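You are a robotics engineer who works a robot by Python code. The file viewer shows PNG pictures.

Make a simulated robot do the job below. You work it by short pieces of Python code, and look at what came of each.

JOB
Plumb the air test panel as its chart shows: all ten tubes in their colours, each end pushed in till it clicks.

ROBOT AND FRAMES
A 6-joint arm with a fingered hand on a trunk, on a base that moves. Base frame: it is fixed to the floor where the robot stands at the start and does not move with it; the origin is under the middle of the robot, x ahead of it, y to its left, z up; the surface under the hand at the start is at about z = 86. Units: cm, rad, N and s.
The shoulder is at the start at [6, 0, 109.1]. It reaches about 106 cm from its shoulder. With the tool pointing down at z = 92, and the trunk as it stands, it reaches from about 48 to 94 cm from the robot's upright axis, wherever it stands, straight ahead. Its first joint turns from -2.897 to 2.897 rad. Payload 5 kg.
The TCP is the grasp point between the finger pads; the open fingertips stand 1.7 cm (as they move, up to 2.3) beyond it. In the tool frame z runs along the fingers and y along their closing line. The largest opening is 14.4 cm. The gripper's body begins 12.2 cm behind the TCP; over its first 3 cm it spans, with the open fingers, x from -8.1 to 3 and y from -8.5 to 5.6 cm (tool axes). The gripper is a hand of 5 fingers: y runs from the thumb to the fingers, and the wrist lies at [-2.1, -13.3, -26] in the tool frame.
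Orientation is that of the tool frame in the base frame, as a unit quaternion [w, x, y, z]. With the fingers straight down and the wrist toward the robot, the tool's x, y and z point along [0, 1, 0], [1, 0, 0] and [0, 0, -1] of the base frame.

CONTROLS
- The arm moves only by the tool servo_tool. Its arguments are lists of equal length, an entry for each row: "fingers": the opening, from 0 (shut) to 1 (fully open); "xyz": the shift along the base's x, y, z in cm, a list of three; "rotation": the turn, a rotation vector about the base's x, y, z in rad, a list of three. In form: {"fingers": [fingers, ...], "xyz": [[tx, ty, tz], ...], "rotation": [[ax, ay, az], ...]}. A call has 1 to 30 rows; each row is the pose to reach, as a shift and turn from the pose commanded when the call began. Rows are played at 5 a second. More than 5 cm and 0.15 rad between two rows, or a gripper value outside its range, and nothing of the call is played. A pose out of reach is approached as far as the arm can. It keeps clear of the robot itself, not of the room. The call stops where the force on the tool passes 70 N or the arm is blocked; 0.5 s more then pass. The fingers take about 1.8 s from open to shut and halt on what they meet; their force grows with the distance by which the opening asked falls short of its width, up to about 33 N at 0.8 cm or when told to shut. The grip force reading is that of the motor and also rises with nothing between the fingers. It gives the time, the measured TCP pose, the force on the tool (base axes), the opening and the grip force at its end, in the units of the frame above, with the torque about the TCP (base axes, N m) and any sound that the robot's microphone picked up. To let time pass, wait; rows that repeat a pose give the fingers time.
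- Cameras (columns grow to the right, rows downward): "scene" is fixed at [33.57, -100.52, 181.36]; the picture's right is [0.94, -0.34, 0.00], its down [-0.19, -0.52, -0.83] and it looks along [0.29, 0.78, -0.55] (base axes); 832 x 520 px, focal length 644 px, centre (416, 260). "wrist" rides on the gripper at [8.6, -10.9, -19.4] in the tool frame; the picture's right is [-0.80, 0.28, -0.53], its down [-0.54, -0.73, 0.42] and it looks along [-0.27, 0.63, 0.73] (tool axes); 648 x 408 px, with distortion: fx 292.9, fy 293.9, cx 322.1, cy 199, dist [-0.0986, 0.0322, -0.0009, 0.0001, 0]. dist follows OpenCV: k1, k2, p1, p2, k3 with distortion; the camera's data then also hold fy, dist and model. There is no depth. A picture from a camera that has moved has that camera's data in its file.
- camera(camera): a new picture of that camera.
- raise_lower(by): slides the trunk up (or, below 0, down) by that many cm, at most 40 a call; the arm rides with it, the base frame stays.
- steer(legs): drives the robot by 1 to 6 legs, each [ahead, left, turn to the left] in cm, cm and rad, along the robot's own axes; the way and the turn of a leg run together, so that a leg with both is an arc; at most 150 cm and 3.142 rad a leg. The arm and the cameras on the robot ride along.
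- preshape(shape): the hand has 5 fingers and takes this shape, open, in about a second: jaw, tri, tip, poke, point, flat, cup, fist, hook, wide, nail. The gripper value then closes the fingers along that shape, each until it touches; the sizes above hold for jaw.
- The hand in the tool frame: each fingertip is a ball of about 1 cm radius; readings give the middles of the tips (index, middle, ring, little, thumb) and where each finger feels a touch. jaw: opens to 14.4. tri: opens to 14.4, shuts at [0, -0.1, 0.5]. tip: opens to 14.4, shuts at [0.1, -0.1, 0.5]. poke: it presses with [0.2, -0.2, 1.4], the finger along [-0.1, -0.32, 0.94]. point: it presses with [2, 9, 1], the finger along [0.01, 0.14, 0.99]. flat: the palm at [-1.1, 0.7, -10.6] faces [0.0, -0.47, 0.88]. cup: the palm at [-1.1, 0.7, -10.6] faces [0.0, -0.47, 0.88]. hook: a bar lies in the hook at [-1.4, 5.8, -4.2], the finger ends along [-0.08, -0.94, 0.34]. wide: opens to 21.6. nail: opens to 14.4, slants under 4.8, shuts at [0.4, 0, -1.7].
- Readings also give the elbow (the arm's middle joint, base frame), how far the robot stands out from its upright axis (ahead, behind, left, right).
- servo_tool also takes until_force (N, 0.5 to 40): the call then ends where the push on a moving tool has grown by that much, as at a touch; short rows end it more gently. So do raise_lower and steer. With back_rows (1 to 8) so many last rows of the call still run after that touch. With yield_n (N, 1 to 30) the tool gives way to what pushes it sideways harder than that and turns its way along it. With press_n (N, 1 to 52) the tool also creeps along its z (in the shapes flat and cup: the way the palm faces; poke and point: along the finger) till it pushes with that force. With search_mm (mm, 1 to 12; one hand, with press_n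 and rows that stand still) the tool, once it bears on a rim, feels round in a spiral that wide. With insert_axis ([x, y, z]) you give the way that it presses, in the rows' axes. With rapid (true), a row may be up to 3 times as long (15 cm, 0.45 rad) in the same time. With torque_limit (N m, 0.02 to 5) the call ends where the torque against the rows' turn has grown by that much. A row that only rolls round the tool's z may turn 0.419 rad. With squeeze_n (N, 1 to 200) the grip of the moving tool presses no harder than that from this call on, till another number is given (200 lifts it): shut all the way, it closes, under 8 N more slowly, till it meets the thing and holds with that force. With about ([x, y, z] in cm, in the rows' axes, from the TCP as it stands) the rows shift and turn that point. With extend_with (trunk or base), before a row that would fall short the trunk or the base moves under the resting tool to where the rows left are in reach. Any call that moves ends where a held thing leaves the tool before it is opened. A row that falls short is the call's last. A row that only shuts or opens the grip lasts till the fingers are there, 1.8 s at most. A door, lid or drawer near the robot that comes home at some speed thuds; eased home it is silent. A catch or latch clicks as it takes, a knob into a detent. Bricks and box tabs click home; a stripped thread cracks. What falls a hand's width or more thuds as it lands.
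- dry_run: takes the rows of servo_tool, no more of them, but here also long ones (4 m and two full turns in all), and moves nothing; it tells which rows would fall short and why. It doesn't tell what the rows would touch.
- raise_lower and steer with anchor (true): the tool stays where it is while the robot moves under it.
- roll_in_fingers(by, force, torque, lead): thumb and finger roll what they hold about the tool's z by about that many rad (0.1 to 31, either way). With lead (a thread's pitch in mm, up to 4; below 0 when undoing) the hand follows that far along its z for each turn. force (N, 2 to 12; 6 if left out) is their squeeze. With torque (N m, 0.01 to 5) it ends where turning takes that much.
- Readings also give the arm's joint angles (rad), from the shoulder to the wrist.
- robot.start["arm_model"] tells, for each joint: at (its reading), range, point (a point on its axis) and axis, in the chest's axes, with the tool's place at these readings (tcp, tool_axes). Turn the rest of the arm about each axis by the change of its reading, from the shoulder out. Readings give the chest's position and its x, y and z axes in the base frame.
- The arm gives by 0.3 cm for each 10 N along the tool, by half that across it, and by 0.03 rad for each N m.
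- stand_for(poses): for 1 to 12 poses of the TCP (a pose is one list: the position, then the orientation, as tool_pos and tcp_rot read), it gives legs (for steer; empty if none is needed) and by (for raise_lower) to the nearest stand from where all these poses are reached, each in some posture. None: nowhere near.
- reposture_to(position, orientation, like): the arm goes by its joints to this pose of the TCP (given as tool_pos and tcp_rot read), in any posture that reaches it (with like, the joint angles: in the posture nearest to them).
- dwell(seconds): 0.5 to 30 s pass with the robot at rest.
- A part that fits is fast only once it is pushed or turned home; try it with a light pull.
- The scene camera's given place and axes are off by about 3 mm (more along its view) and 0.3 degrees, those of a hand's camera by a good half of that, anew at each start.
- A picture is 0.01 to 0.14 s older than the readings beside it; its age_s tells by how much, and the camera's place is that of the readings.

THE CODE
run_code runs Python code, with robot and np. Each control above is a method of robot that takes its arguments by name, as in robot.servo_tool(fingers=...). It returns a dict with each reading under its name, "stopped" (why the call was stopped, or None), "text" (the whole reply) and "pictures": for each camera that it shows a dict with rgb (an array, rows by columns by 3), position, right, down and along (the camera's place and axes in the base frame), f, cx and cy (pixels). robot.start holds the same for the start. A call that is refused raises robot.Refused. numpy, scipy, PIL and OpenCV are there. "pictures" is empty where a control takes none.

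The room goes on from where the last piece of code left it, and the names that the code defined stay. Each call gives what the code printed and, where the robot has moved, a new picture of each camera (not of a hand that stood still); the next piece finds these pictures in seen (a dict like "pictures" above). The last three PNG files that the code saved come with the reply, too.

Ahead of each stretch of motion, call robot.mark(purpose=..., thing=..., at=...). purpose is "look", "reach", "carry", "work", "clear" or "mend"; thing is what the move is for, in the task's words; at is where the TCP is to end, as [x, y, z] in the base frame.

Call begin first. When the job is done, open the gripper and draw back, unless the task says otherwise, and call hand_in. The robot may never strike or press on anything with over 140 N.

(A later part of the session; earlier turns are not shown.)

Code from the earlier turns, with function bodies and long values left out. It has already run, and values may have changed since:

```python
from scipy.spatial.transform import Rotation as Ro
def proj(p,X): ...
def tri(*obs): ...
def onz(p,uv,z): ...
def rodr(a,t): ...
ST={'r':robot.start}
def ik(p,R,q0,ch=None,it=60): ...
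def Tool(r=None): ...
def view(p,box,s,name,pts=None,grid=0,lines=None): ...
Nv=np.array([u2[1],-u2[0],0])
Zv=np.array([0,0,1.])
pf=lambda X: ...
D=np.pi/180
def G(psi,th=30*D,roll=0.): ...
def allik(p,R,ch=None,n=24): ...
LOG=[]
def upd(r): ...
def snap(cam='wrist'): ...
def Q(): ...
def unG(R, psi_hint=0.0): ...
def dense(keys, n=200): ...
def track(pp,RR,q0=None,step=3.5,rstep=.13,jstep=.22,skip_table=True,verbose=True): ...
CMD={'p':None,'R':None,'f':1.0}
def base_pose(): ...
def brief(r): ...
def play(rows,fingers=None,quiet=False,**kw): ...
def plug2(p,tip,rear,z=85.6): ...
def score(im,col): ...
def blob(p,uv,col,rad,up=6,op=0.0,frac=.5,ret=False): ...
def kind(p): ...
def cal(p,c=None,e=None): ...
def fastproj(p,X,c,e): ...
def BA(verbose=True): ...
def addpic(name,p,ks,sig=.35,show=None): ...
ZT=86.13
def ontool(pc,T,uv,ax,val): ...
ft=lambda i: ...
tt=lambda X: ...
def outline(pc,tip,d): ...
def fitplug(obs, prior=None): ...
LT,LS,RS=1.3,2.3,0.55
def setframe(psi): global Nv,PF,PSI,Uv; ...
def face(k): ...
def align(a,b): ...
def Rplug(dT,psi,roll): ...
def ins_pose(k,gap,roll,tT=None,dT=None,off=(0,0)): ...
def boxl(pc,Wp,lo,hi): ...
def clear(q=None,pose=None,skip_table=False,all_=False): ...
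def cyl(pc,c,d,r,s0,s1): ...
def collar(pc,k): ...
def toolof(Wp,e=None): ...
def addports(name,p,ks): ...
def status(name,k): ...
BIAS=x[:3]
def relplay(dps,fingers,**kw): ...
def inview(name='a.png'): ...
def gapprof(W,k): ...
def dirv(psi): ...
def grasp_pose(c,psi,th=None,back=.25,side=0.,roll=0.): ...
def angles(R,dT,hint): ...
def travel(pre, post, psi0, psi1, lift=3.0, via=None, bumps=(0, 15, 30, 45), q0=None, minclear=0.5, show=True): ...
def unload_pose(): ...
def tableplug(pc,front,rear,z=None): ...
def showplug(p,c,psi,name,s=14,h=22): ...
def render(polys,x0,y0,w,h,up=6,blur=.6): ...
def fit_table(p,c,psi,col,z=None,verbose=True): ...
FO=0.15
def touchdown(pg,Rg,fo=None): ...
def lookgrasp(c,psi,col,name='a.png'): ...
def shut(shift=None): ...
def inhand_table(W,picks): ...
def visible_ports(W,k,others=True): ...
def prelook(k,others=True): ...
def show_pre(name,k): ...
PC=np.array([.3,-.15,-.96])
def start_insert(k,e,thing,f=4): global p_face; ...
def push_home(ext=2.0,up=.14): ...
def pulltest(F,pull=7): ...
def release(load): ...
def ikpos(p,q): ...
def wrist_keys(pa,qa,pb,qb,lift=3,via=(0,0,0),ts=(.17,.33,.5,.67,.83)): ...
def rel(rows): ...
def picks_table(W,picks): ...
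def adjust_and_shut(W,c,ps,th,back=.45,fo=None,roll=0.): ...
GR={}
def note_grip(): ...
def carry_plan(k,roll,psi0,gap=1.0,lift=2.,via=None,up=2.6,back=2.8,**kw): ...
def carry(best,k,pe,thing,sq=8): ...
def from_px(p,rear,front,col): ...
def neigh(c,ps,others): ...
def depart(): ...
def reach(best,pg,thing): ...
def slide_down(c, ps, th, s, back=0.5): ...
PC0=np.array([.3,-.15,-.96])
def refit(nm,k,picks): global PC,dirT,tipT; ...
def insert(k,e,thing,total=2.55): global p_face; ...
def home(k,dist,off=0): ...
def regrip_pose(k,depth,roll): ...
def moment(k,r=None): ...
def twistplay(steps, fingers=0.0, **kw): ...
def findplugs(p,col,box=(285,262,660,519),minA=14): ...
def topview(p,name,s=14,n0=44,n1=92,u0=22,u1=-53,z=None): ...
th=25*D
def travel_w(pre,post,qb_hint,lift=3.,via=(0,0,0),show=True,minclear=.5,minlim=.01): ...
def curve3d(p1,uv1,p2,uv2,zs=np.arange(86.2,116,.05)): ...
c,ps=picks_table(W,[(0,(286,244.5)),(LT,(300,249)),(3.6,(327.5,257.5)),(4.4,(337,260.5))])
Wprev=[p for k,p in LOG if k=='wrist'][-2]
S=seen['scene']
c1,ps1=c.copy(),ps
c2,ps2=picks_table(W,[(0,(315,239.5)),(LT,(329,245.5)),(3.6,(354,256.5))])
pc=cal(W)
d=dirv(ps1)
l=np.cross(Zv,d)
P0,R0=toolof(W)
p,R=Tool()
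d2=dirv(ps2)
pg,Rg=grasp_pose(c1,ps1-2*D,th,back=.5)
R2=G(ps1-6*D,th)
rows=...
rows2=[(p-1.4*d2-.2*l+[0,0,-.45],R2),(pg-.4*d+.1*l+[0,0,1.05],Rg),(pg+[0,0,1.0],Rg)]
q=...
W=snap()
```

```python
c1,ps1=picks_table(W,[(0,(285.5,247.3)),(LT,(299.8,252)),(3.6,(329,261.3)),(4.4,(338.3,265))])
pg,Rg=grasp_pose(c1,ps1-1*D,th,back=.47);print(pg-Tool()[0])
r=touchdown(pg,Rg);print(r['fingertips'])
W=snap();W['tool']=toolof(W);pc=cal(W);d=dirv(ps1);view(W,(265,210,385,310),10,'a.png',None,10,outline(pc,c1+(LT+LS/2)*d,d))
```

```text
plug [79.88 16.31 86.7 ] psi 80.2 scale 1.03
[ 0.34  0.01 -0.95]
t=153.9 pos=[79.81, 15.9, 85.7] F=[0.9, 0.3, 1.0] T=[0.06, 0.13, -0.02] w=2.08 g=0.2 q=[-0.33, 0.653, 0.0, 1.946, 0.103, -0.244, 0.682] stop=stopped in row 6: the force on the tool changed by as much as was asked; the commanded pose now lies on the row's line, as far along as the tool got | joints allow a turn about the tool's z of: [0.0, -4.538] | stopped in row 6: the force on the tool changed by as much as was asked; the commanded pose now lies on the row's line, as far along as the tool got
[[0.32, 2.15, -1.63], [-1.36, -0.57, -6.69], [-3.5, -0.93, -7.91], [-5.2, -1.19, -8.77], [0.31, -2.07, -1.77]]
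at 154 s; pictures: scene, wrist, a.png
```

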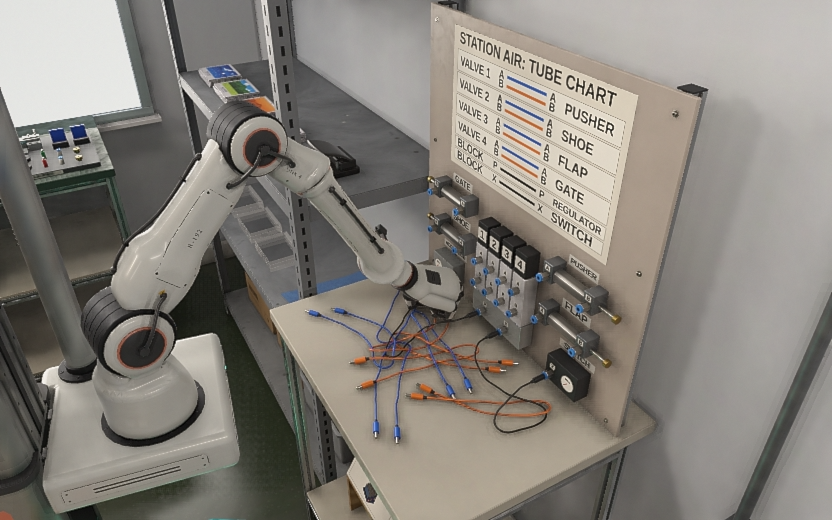

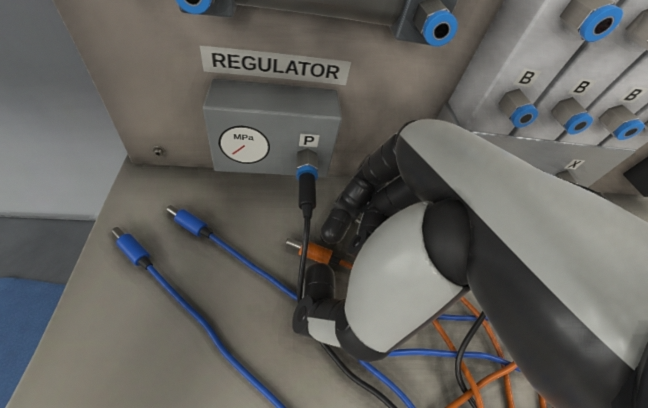

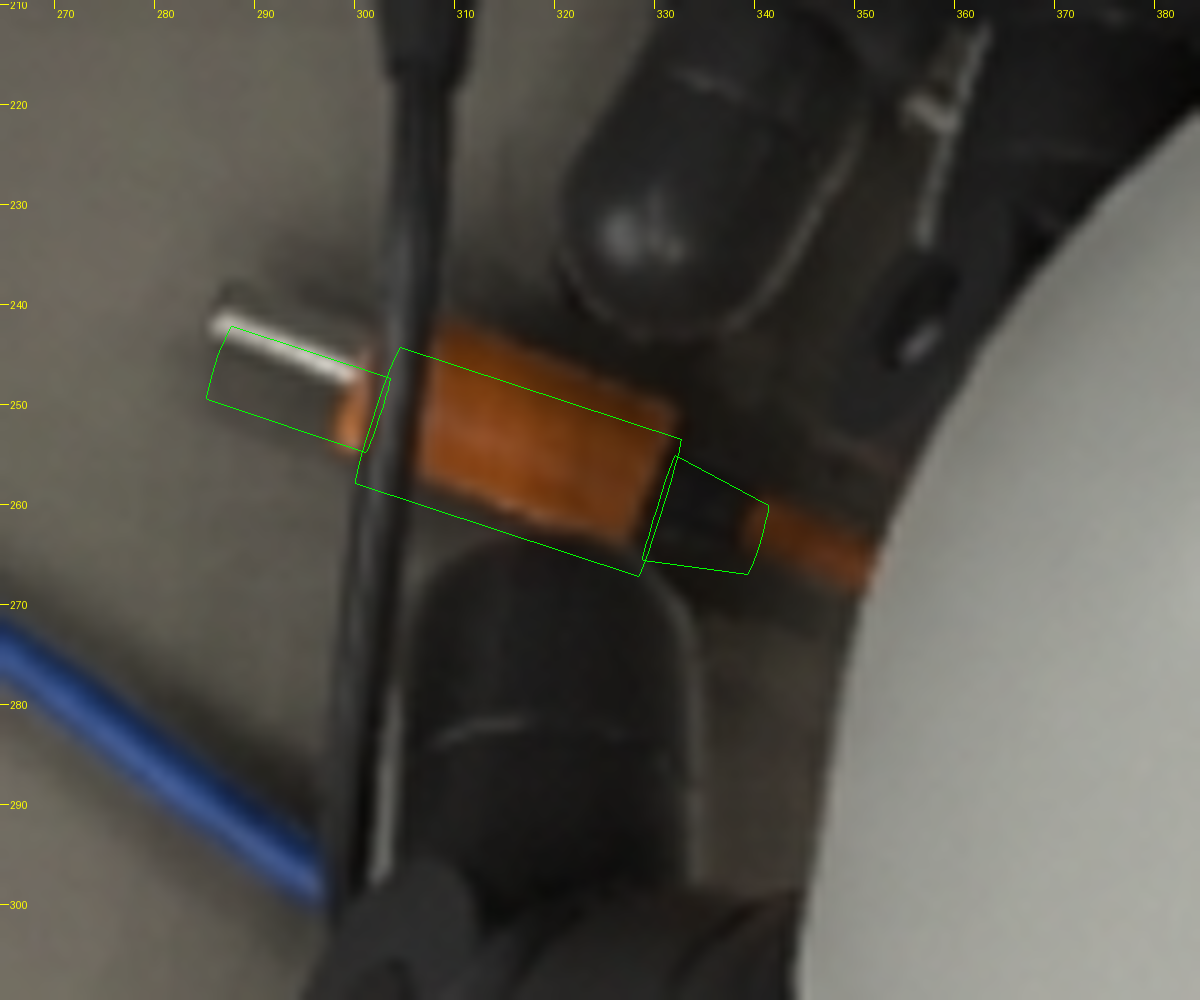

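```python
c1,ps1=picks_table(W,[(0,(285.5,242.5)),(LT,(300,248)),(3.6,(329.5,257.5)),(4.4,(339,262))])
W=adjust_and_shut(W,c1,ps1,th,back=.47)
```

```text
plug [80.09 16.45 86.7 ] psi 78.8 scale 1.02
shift [0.24 0.06 0.  ] turn 0.8
t=155.2 pos=[79.87, 15.85, 85.7] F=[0.5, 0.2, 1.4] T=[0.04, 0.07, -0.01] w=2.16 g=0.1 q=[-0.33, 0.656, 0.0, 1.95, 0.119, -0.265, 0.688] stop=None | joints allow a turn about the tool's z of: [0.0, -4.538]
t=157.5 pos=[80.05, 15.88, 85.69] F=[1.3, -1.8, 3.8] T=[-0.03, 0.02, 0.04] w=0.18 g=5.8 q=[-0.33, 0.658, 0.0, 1.948, 0.12, -0.271, 0.686] stop=None | mean force: [0.01, -0.52, 3.72] | touch: [[0.16, 0.28, -0.9], -, -, -, [0.09, -0.81, -0.97]] | joints allow a turn about the tool's z of: [0.0, -4.538]
[[0.49, 1.0, -1.52], [-1.23, -0.52, -8.23], [-3.66, -0.76, -9.11], [-5.15, -0.89, -9.9], [0.36, -1.55, -1.63]]
at 158 s; pictures: scene, wrist, a.png
```

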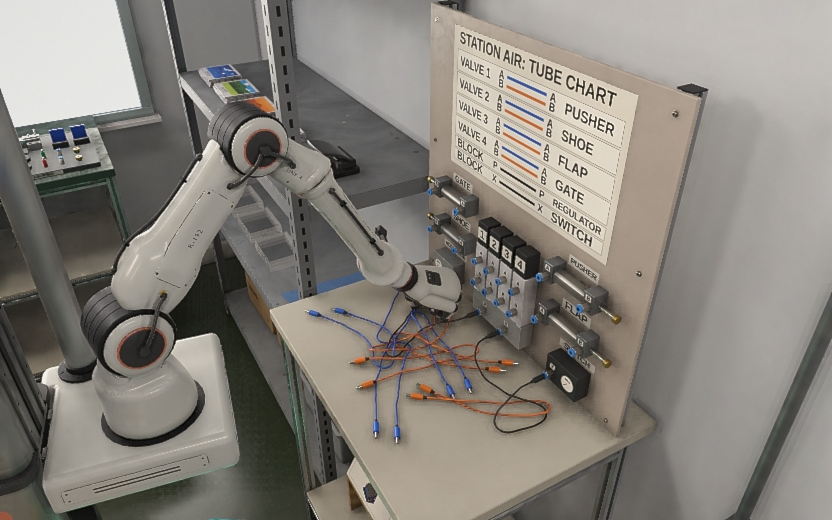

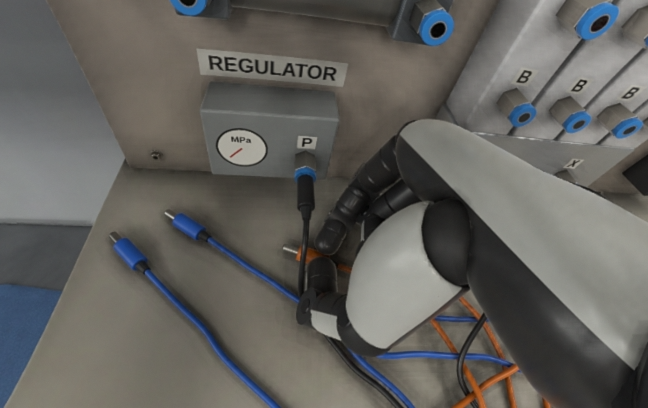

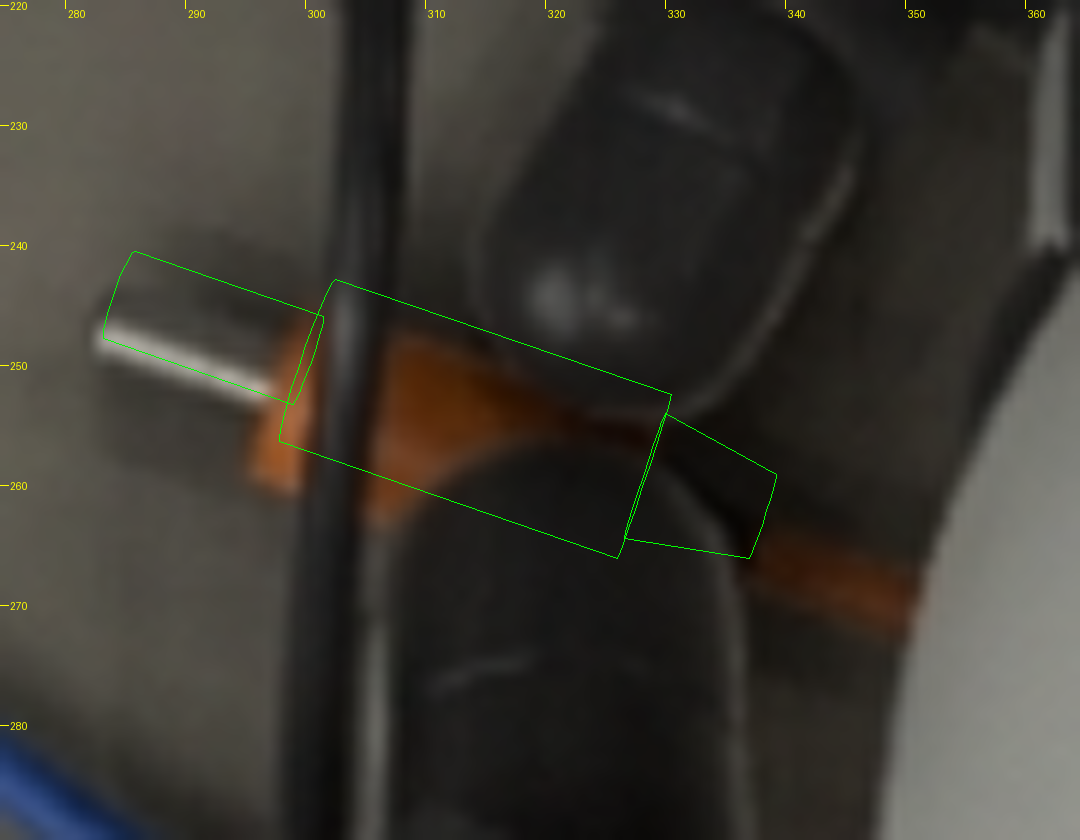

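```python
r=relplay([np.zeros(3)]*4,0.0,press_n=8,insert_axis=[0,0,-1],squeeze_n=4);print(r['fingertips'])
W=snap();W['tool']=toolof(W);view(W,(275,220,365,290),12,'a.png',None,10)
```

```text
t=159.2 pos=[79.96, 15.79, 85.65] F=[-1.9, -1.0, 6.7] T=[0.02, 0.05, 0.03] w=0.27 g=3.8 q=[-0.33, 0.661, 0.0, 1.948, 0.12, -0.274, 0.688] stop=None | mean force: [-0.56, -0.74, 6.31] | touch: [[0.36, 0.3, -1.08], -, -, -, [0.24, -0.8, -1.14]] | joints allow a turn about the tool's z of: [0.0, -4.538]
[[0.49, 1.0, -1.52], [-1.21, -0.38, -7.94], [-3.61, -0.85, -8.87], [-5.27, -0.91, -9.71], [0.25, -1.61, -1.86]]
at 159 s; pictures: scene, wrist, a.png
```

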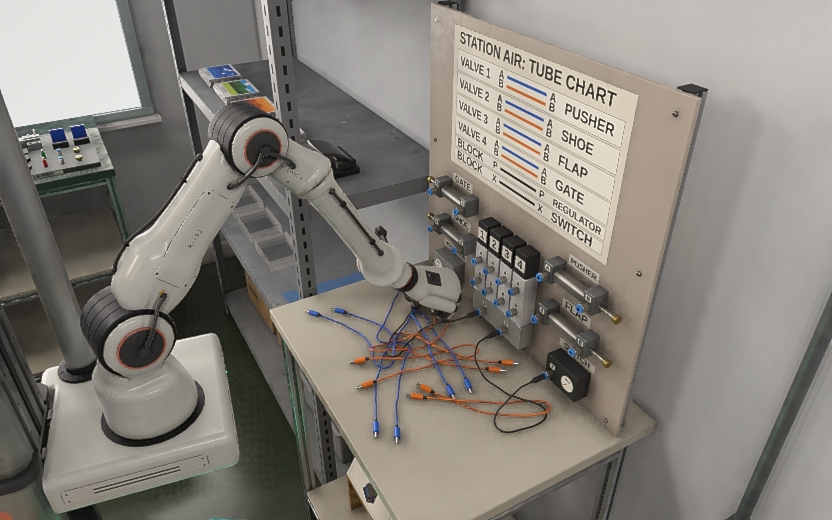

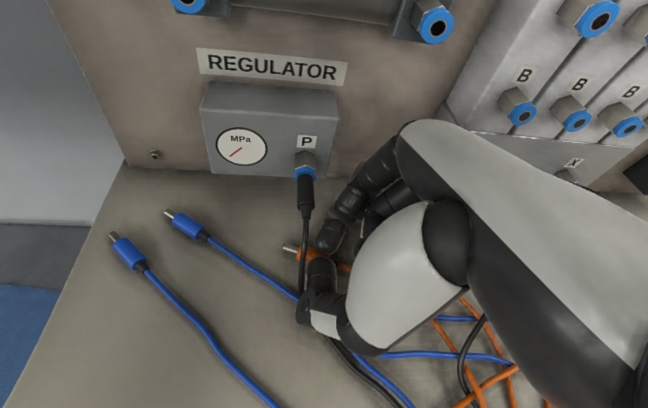

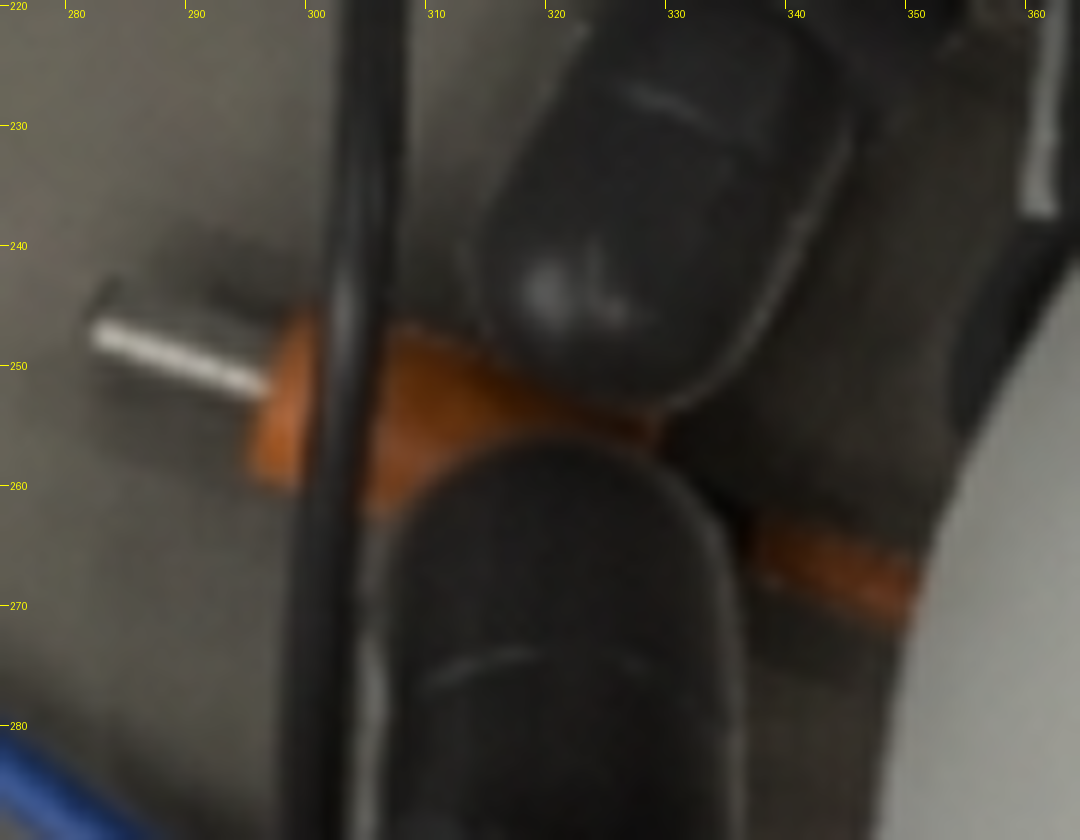

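```python
tipT,dirT=inhand_table(W,[(0,(282,247.7)),(LT,(297.3,252.6)),(4.4,(337,265.7))]);note_grip()
k='2B'
for roll in (-10,0,10,20,30):
    pe,Re=ins_pose(k,-1.3,roll*D)
    print(roll,[ (q.round(2),clear(q,skip_table=True)) for q in allik(pe-BIAS,Re)])
```

```text
tip [ 3.12 -0.49  0.33] dir [ 0.91 -0.02  0.42] pitch,yaw 25.062323067842428 -1.0001780712174348 scale 1.014
{'w': 0.27, 'c': array([ 0.25, -0.43, -1.01]), 'pitch': np.float64(0.4374200557323765), 'yaw': np.float64(-0.017456400448990567)}
-10 [(array([-0.46,  0.64,  0.  ,  1.68,  2.36, -1.25, -0.09]), (1.8, '1B:thb2')), (array([-0.46,  0.64,  0.  ,  1.68, -1.47,  1.25,  2.36]), (1.8, '1B:thb2'))]
0 [(array([-0.39,  0.57,  0.  ,  1.71,  2.43, -1.07, -0.23]), (1.9, '1B:thb2')), (array([-0.39,  0.57,  0.  ,  1.71, -1.28,  1.07,  2.34]), (1.9, '1B:thb2'))]
10 [(array([-0.32,  0.52,  0.  ,  1.73,  2.56, -0.91, -0.4 ]), (1.8, '3B:idx')), (array([-0.32,  0.52,  0.  ,  1.73, -1.07,  0.91,  2.26]), (1.8, '3B:idx'))]
20 [(array([-0.25,  0.49,  0.  ,  1.74,  2.75, -0.78, -0.63]), (1.8, '3B:idx')), (array([-0.25,  0.49,  0.  ,  1.74, -0.8 ,  0.78,  2.11]), (1.8, '3B:idx'))]
30 [(array([-0.17,  0.48,  0.  ,  1.75, -0.48,  0.69,  1.88]), (1.9, '3B:idx'))]
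at 159 s; pictures: none, as the robot has not moved
```

```python
def branch(p,R,sg):
    s=[q for q in allik(p,R) if np.sign(q[5])==sg]
    q0=Q(); s.sort(key=lambda q:np.abs(q-q0).sum()); return s[0] if s else None
def carry_plan_w(k,roll,sg,pre=None,gap=1.0,lift=2.,via=(0,0,0),up=2.6,back=2.8,**kw):
    pe,Re=ins_pose(k,gap,roll*D);pe=pe-BIAS;p,R=Tool()
    if pre is None: pre=[(p,R),(p+[0,0,up*.45],R),(p+[0,0,up],R)]
    post=[(pe-back*Nv+[0,0,.5],Re),(pe-.8*Nv,Re),(pe,Re)]
    pf_,Rf=ins_pose(k,-1.6,roll*D);qb=branch(*post[0],sg);qf=ik(pf_-BIAS,Rf,qb)[0]
    print('at full depth',qf.round(2),clear(qf,skip_table=True,all_=True))
    return travel_w(pre,post,qb,lift=lift,via=via,**kw),pe
def showpath(best,step=1):
    q=Q()
    for i,(p,R) in enumerate(best[0]):
        q=ik(p,R,q)[0];dd=R@dirT
        if i%step==0: print(pf(p+R@PC).round(1),'psi %.0f pitch %.0f'%(np.arctan2(dd[1],dd[0])/D,np.arcsin(dd[2])/D),q.round(2),clear(q,skip_table=True))
p,R=Tool();d=dirv(ps1);l=np.cross(Zv,d)
pre=[(p,R),(p+[0,0,1.0]-.3*d,R),(p+[0,0,2.2]-2.3*d+.3*l,rodr(Zv,-6*D)@R),(p+[0,0,4.5]-3.6*d+.8*l,rodr(Zv,-10*D)@R)]
best,pe=carry_plan_w('2B',10,+1,pre=pre,lift=1.5,via=-2.0*Nv,minclear=.1)
if best: showpath(best)
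```

```text
at full depth [-0.32  0.53  0.    1.72 -1.06  0.92  2.25] [(1.6, '3B:idx'), (1.8, '1B:thb2'), (2.2, '3A:kn1'), (2.3, '1A:thb3')]
{'ok': True, 'n': 23, 'lim': 0.48, 'minj6': 0.0, 'clear': (0.1, 'parts:kn1'), 'qend': array([-0.33,  0.47,  0.  ,  1.81, -1.08,  0.89,  2.3 ])}
[81.   1.7 88. ] psi 79 pitch 0 [-0.32  0.63  0.    1.96  0.13 -0.26  0.68] (0.4, 'parts:kn1')
[80.5  0.8 88.5] psi 76 pitch 0 [-0.33  0.6   0.    2.    0.33 -0.27  0.53] (1.1, 'parts:kn1')
[79.8 -0.1 89.6] psi 72 pitch 0 [-0.34  0.56  0.    2.03  0.54 -0.28  0.38] (2.0, 'parts:kn1')
[79.1 -0.9 91.4] psi 69 pitch 0 [-0.34  0.5   0.    2.07  0.74 -0.27  0.22] (2.3, '1B:kn1')
[78.4 -2.1 92.5] psi 65 pitch 3 [-0.3   0.46  0.    2.08  0.68 -0.17  0.31] (2.1, '1B:kn1')
[78.1 -2.8 93. ] psi 63 pitch 5 [-0.27  0.44  0.    2.08  0.48 -0.1   0.51] (2.3, '1B:kn1')
[77.7 -3.6 93.8] psi 59 pitch 7 [-0.24  0.42  0.    2.08  0.3  -0.03  0.72] (2.8, '1B:kn1')
[77.6 -3.9 94. ] psi 58 pitch 7 [-0.23  0.42  0.    2.08  0.11 -0.01  0.91] (3.0, '1B:kn1')
[77.6 -4.  94. ] psi 58 pitch 7 [-0.23  0.41  0.    2.08 -0.24 -0.    1.27] (3.0, '1B:kn1')
[77.5 -4.  94.1] psi 58 pitch 7 [-0.23  0.41  0.    2.08  0.5   0.    0.52] (3.1, '1B:kn1')
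[77.5 -4.1 94.1] psi 58 pitch 7 [-0.22  0.41  0.    2.08  0.59  0.01  0.43] (3.1, '1B:kn1')
[77.5 -4.2 94.2] psi 57 pitch 7 [-0.22  0.41  0.    2.08  0.44  0.02  0.58] (3.2, '1B:kn1')
[77.3 -4.7 94.6] psi 55 pitch 7 [-0.21  0.4   0.    2.08  0.25  0.06  0.79] (3.6, '1B:kn1')
[77.1 -5.5 95.1] psi 52 pitch 7 [-0.2   0.38  0.    2.07  0.06  0.12  0.99] (3.8, '2B:kn1')
[76.9 -6.7 96. ] psi 46 pitch 5 [-0.19  0.37  0.    2.05 -0.11  0.23  1.19] (4.5, '2B:kn1')
[76.7 -8.  96.8] psi 40 pitch 3 [-0.19  0.35  0.    2.02 -0.26  0.35  1.38] (5.4, 'P:idx2')
[76.7 -9.2 97.4] psi 34 pitch 0 [-0.21  0.34  0.    2.   -0.44  0.46  1.58] (5.9, '3A:kn1')
[ 76.9 -10.4  98. ] psi 28 pitch -2 [-0.23  0.34  0.    1.97 -0.61  0.57  1.78] (6.3, '3A:kn1')
[ 77.1 -11.5  98.4] psi 21 pitch -3 [-0.26  0.35  0.    1.95 -0.78  0.67  1.97] (6.7, '3A:kn1')
[ 77.3 -12.5  98.6] psi 16 pitch -2 [-0.3   0.36  0.    1.94 -0.94  0.77  2.16] (7.3, '3A:kn1')
[ 77.6 -13.5  98.8] psi 10 pitch -0 [-0.34  0.39  0.    1.92 -1.08  0.86  2.33] (7.0, '3B:idx')
[ 79.6 -13.6  98.4] psi 9 pitch -0 [-0.34  0.44  0.    1.85 -1.09  0.88  2.32] (5.0, '3B:idx')
[ 80.8 -13.6  98.4] psi 9 pitch -0 [-0.33  0.47  0.    1.81 -1.08  0.89  2.3 ] (3.9, '3B:idx')
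at 159 s; pictures: none, as the robot has not moved
```

```python
def thin(rows,dmin=.6,rmin=.04):
    out=[rows[0]]
    for x in rows[1:-1]:
        if np.linalg.norm(x[0]-out[-1][0])>dmin or Ro.from_matrix(x[1]@out[-1][1].T).magnitude()>rmin: out.append(x)
    return out+[rows[-1]]
rows=thin(best[0]);print(len(rows))
robot.mark(purpose='carry',thing='orange tube end to valve 2 B',at=pe.tolist())
p,R=Tool();CMD['p']=None
r=play([(p+[0,0,.5],R)]+rows[:4],0.0,squeeze_n=8);print(r['fingertips'])
W=inview()
```

```text
19
t=160.7 pos=[78.38, 12.3, 89.99] F=[-0.5, 0.7, -0.3] T=[0.01, 0.01, 0.01] w=0.06 g=4.2 q=[-0.335, 0.503, 0.0, 2.07, 0.693, -0.264, 0.264] stop=None | touch: [[-0.05, 0.3, -0.85], -, -, -, [0.14, -0.79, -0.92]] | joints allow a turn about the tool's z of: [0.0, 0.0]
[[0.49, 1.0, -1.52], [-1.23, -0.33, -8.2], [-3.62, -0.61, -9.23], [-5.28, -0.83, -9.91], [0.18, -1.51, -1.69]]
at 161 s; pictures: scene, wrist, a.png
```

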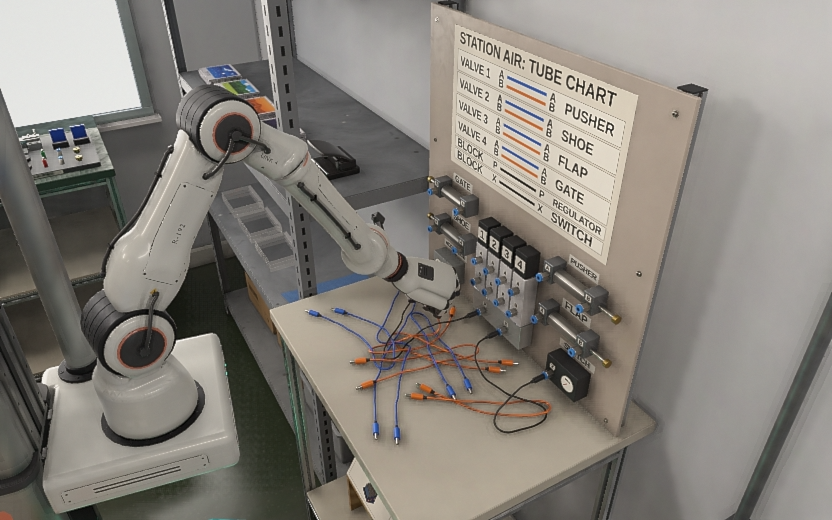

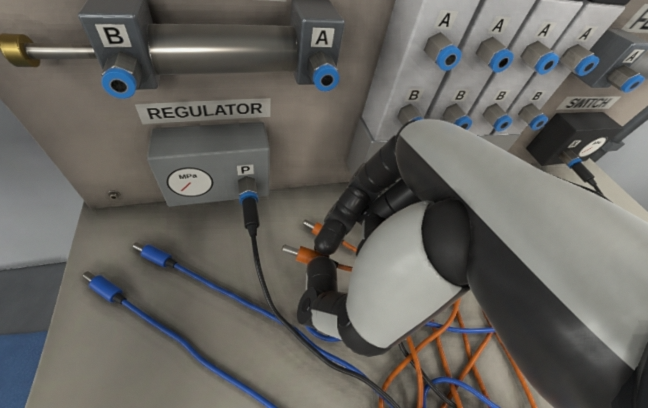

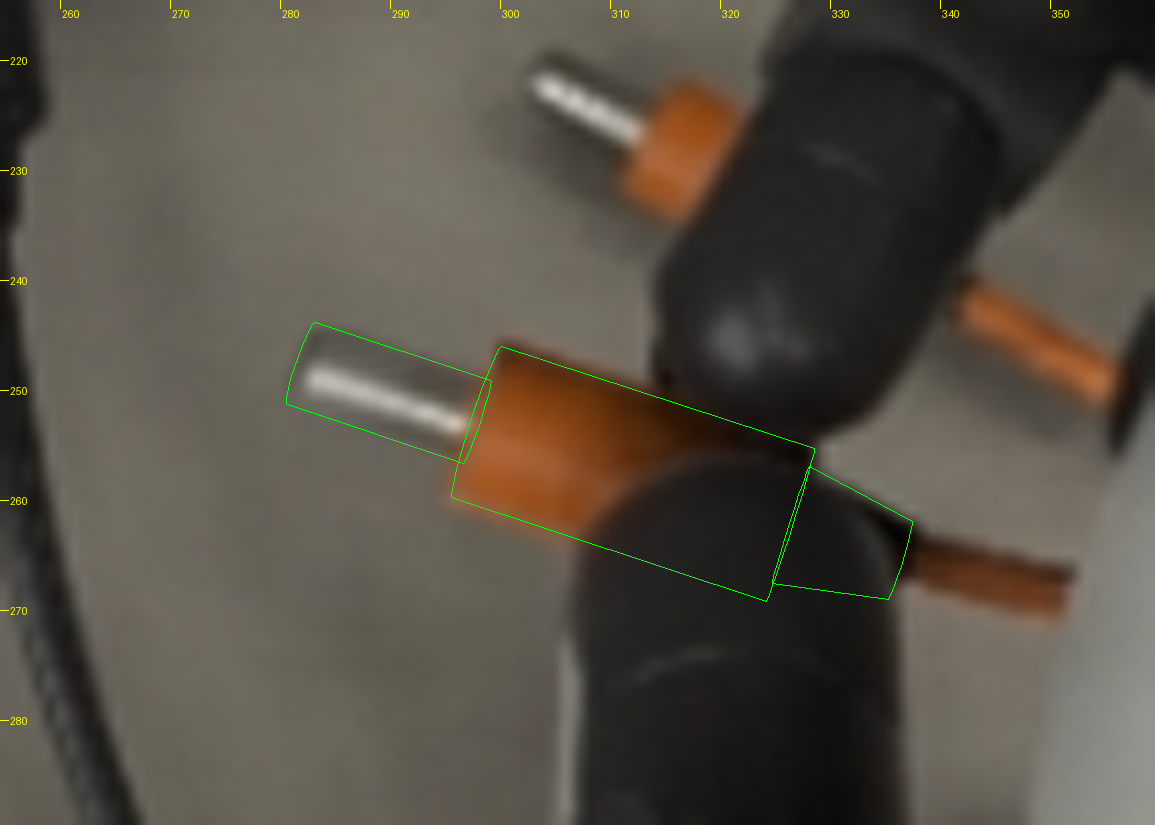

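```python
topview(W,'a.png',s=30,n0=62,n1=92,u0=18,u1=-20)
topview(seen['scene'],'b.png',s=30,n0=62,n1=92,u0=18,u1=-20)
c2,ps2=picks_table(W,[(0,(302.5,221.7)),(LT,(314,227.5)),(4.4,(341.5,241.7))]);print(pf(c2))
```

```text
plug [83.19 10.99 86.7 ] psi 58.1 scale 0.99
[83.86 -2.86 86.7 ]
at 161 s; pictures: a.png, b.png
```

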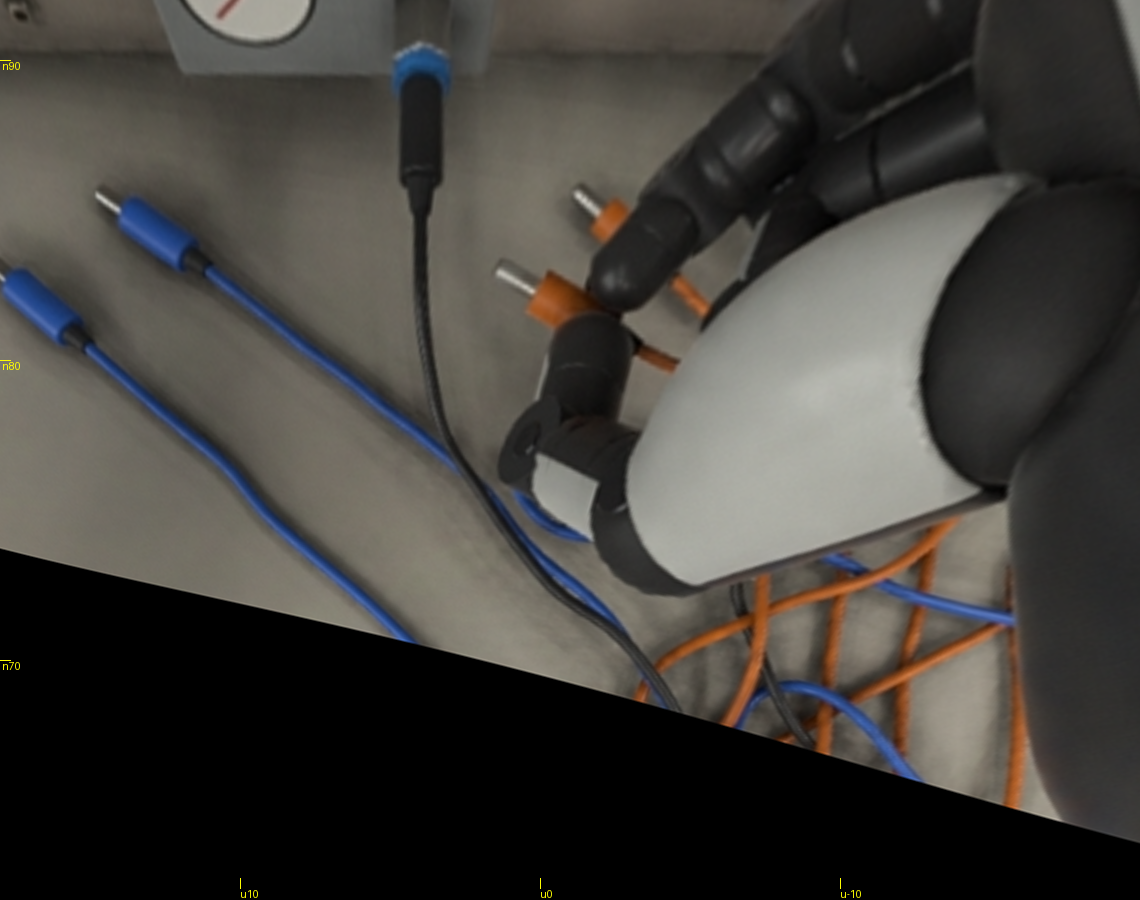

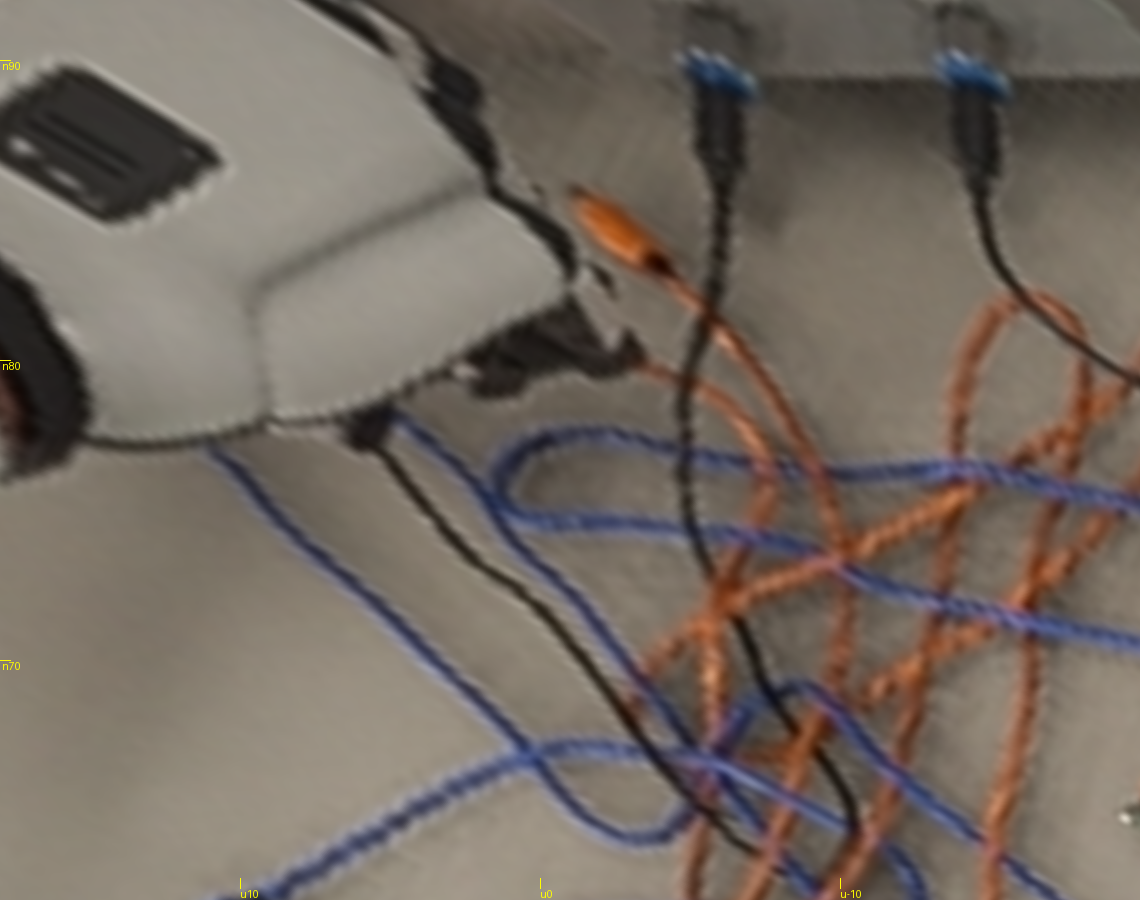

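```python
r=upd(robot.dwell(seconds=1.0));print(brief(r),r['fingertips'])
W=snap();W['tool']=toolof(W);T=toolof(W);view(W,(255,215,360,290),11,'a.png',None,10,outline(cal(W),T[0]+T[1]@tipT,T[1]@dirT))
```

```text
t=161.8 pos=[78.39, 12.31, 90.0] F=[-0.8, -0.7, -0.6] T=[0.01, 0.01, 0.02] w=0.07 g=3.9 q=[-0.335, 0.504, 0.0, 2.068, 0.698, -0.262, 0.257] stop=None | mean force: [0.03, 0.02, -0.25] | touch: [[0.14, 0.34, -0.83], -, -, -, [0.08, -0.86, -0.9]] [[0.49, 1.0, -1.52], [-1.13, -0.44, -7.92], [-3.62, -0.84, -8.91], [-5.15, -0.91, -9.68], [0.26, -1.46, -1.71]]
at 162 s; pictures: scene, wrist, a.png
```

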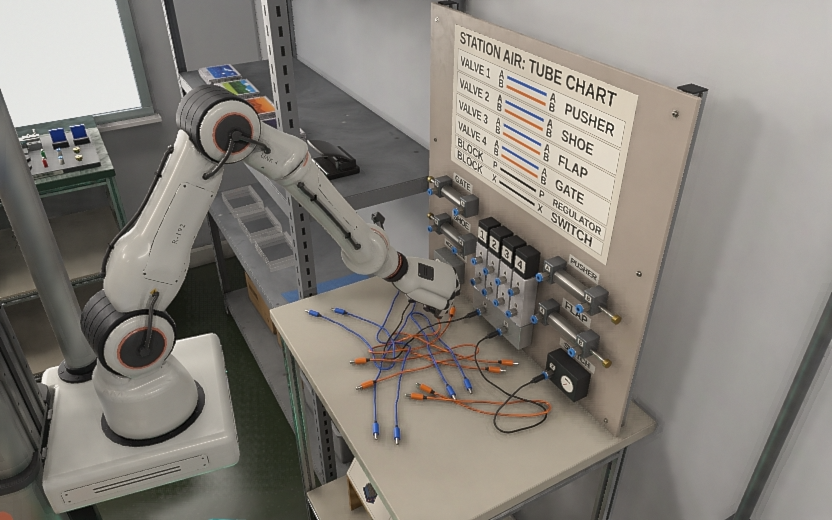

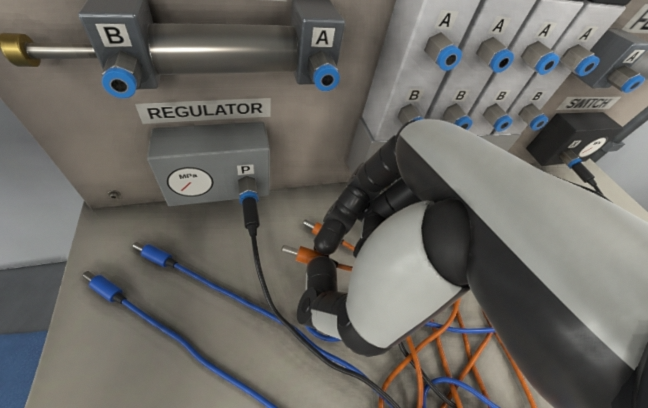

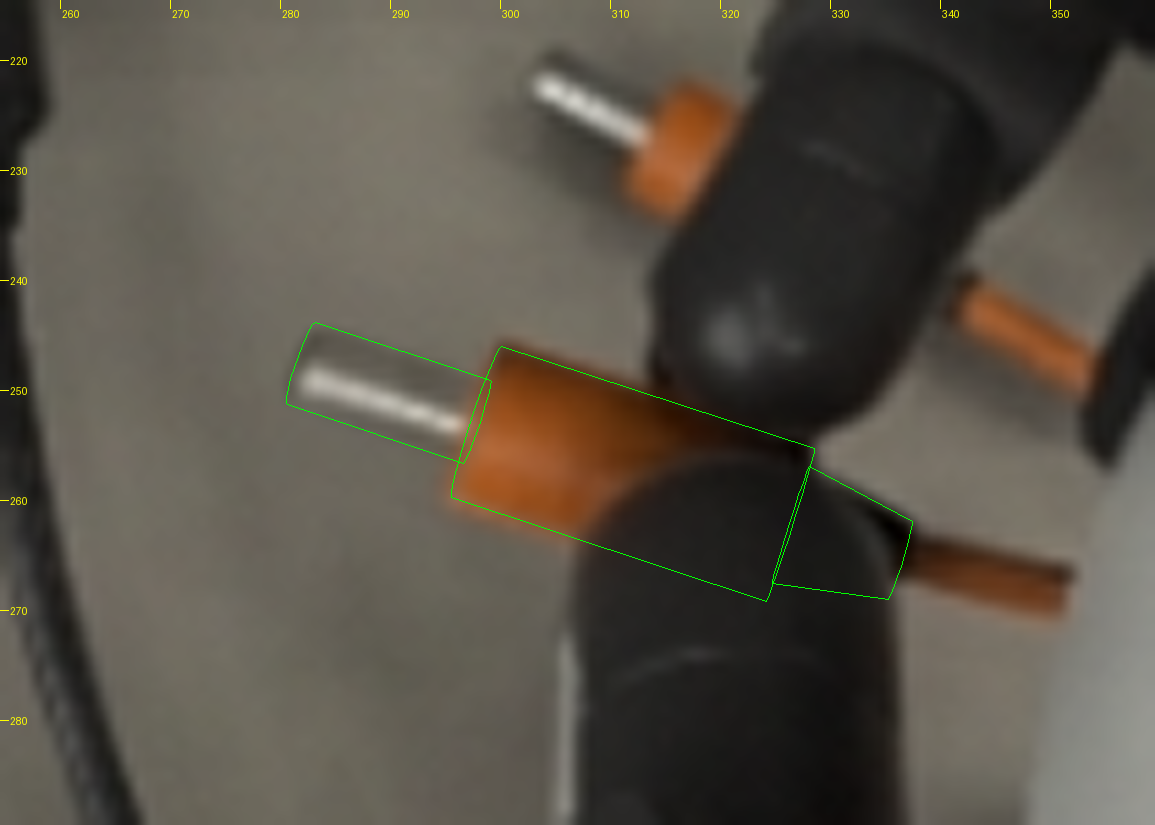

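```python
r=play(rows[4:],0.0);print(r['fingertips'])
nm,W=prelook('2B')
```

```text
t=165.2 pos=[82.09, 0.05, 97.11] F=[0.0, 1.2, -0.3] T=[0.02, -0.03, -0.02] w=0.04 g=3.3 q=[-0.333, 0.469, 0.0, 1.822, -1.091, 0.887, 2.314] stop=None | touch: [[0.11, 0.12, -0.8], -, -, -, [-0.03, -0.79, -0.79]] | joints allow a turn about the tool's z of: [2.443, -0.873]
[[0.45, 0.89, -1.53], [-1.23, -0.3, -8.24], [-3.6, -0.56, -9.35], [-5.21, -0.81, -10.06], [0.29, -1.63, -1.66]]
2B [-0.62 -1.06] area ratio 0.82
1A [-0.6  -1.59] area ratio 0.88
1B [-0.52 -1.22] area ratio 0.83
2A [-0.49 -1.53] area ratio 0.87
3A [-0.66 -1.37] area ratio 0.83
3B [-0.65 -1.05] area ratio 0.78
pose err [-0.04  0.03 -0.02]
model px tip [281.86 247.62] front [297.8 252.9] end [336.26 265.46]
tip rel port (n,u,z) [-1.07  0.09 -0.38] dir yaw,pitch [0.19 0.07]
at 165 s; pictures: scene, wrist, a.png
```

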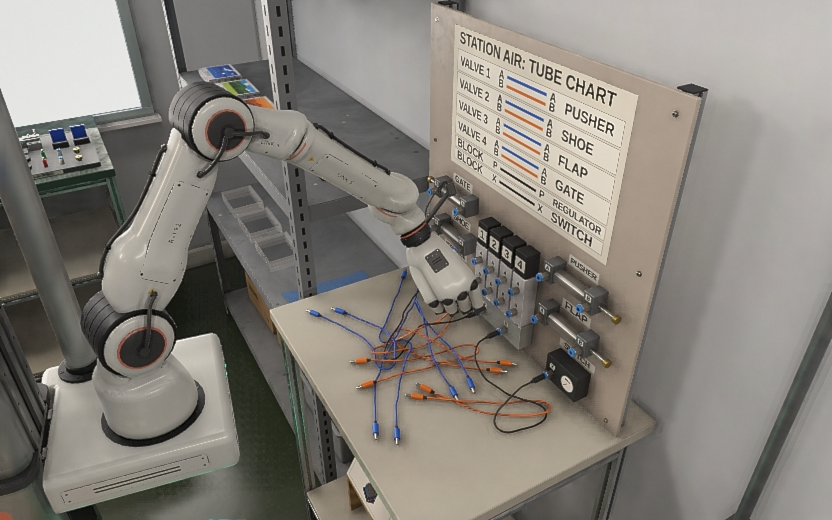

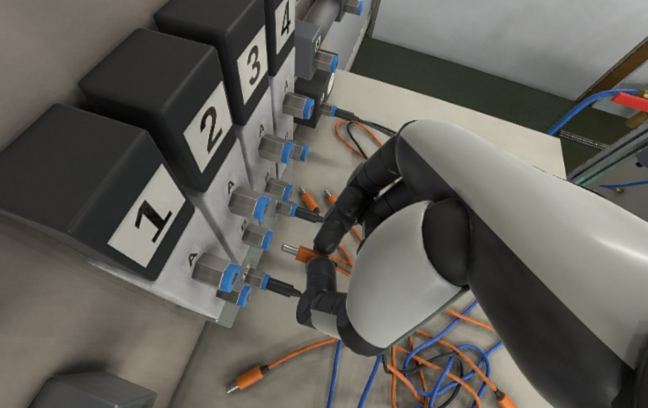

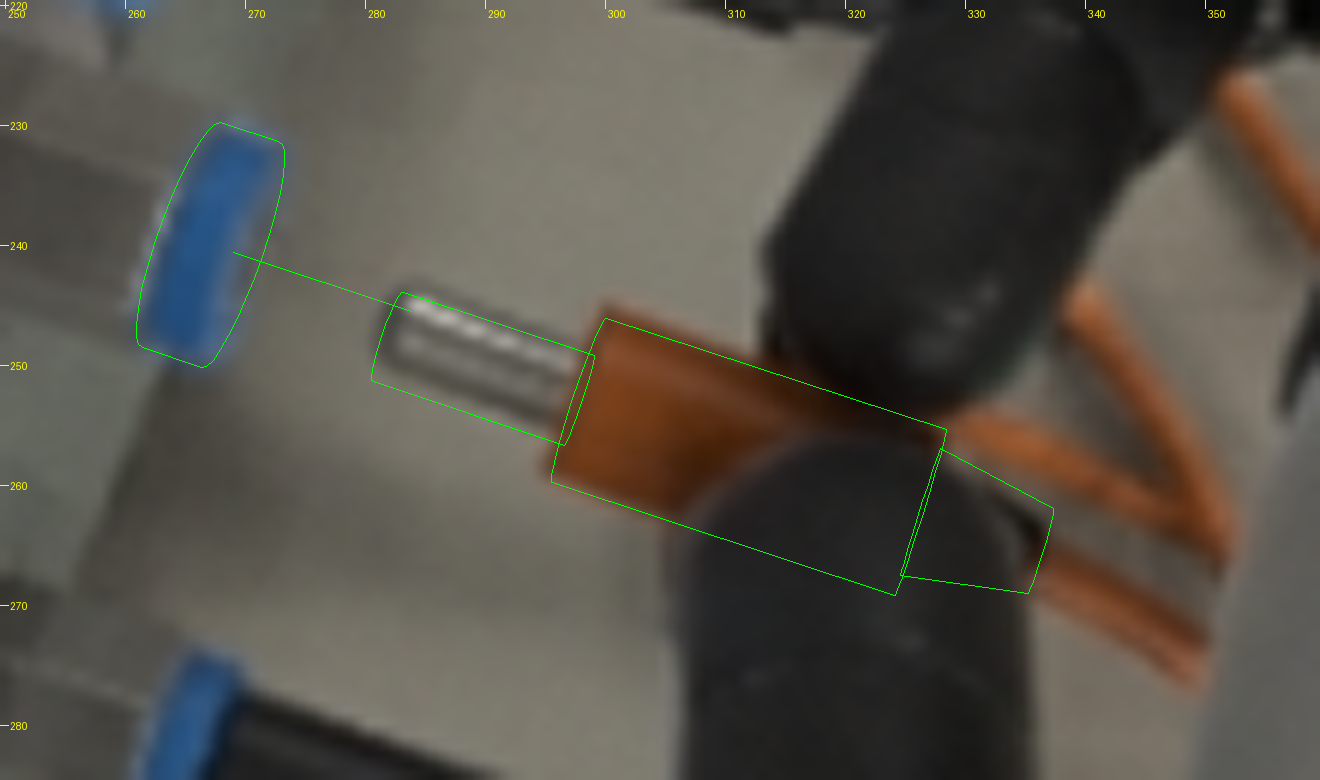

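```python
print(Tool()[0]-pe, Ro.from_matrix(Tool()[1]@base_pose()[1].T).as_rotvec()/D)
PC=np.array([.15,-.3,-.84])
tT,dT=fitplug([(W,s,uv,.5) for s,uv in [(0,(281.8,246.7)),(LT,(297.3,252.2)),(4.4,(336,266.2))]],prior=(GR['pitch'],GR['yaw'])); PC=PC0
tipT,dirT=tT,dT
e=show_pre(nm,'2B')
S=seen['scene'];Sc=cal(S);P0,R0=toolof(W);u=proj(Sc,face('2B'))
view(S,(u[0]-35,u[1]-25,u[0]+25,u[1]+25),16,'b.png',None,10,outline(Sc,P0+R0@tipT,R0@dirT)+collar(Sc,'2B'))
```

```text
[ 0.04  0.16 -0.25] [-0.1  -0.03  0.08]
tip [ 3.12 -0.39  0.39] dir [ 0.92 -0.01  0.38] pitch,yaw [22.46 -0.61] res [ 0.32 -0.02  0.84  0.37 -1.05 -0.66 -0.01 -0.73  0.01 -0.23  0.09]
model px tip [281.96 246.69] front [297.72 252.39] end [335.48 265.87]
tip rel port (n,u,z) [-1.04 -0.01 -0.44] dir yaw,pitch [-0.64  2.56]
at 165 s; pictures: a.png, b.png
```

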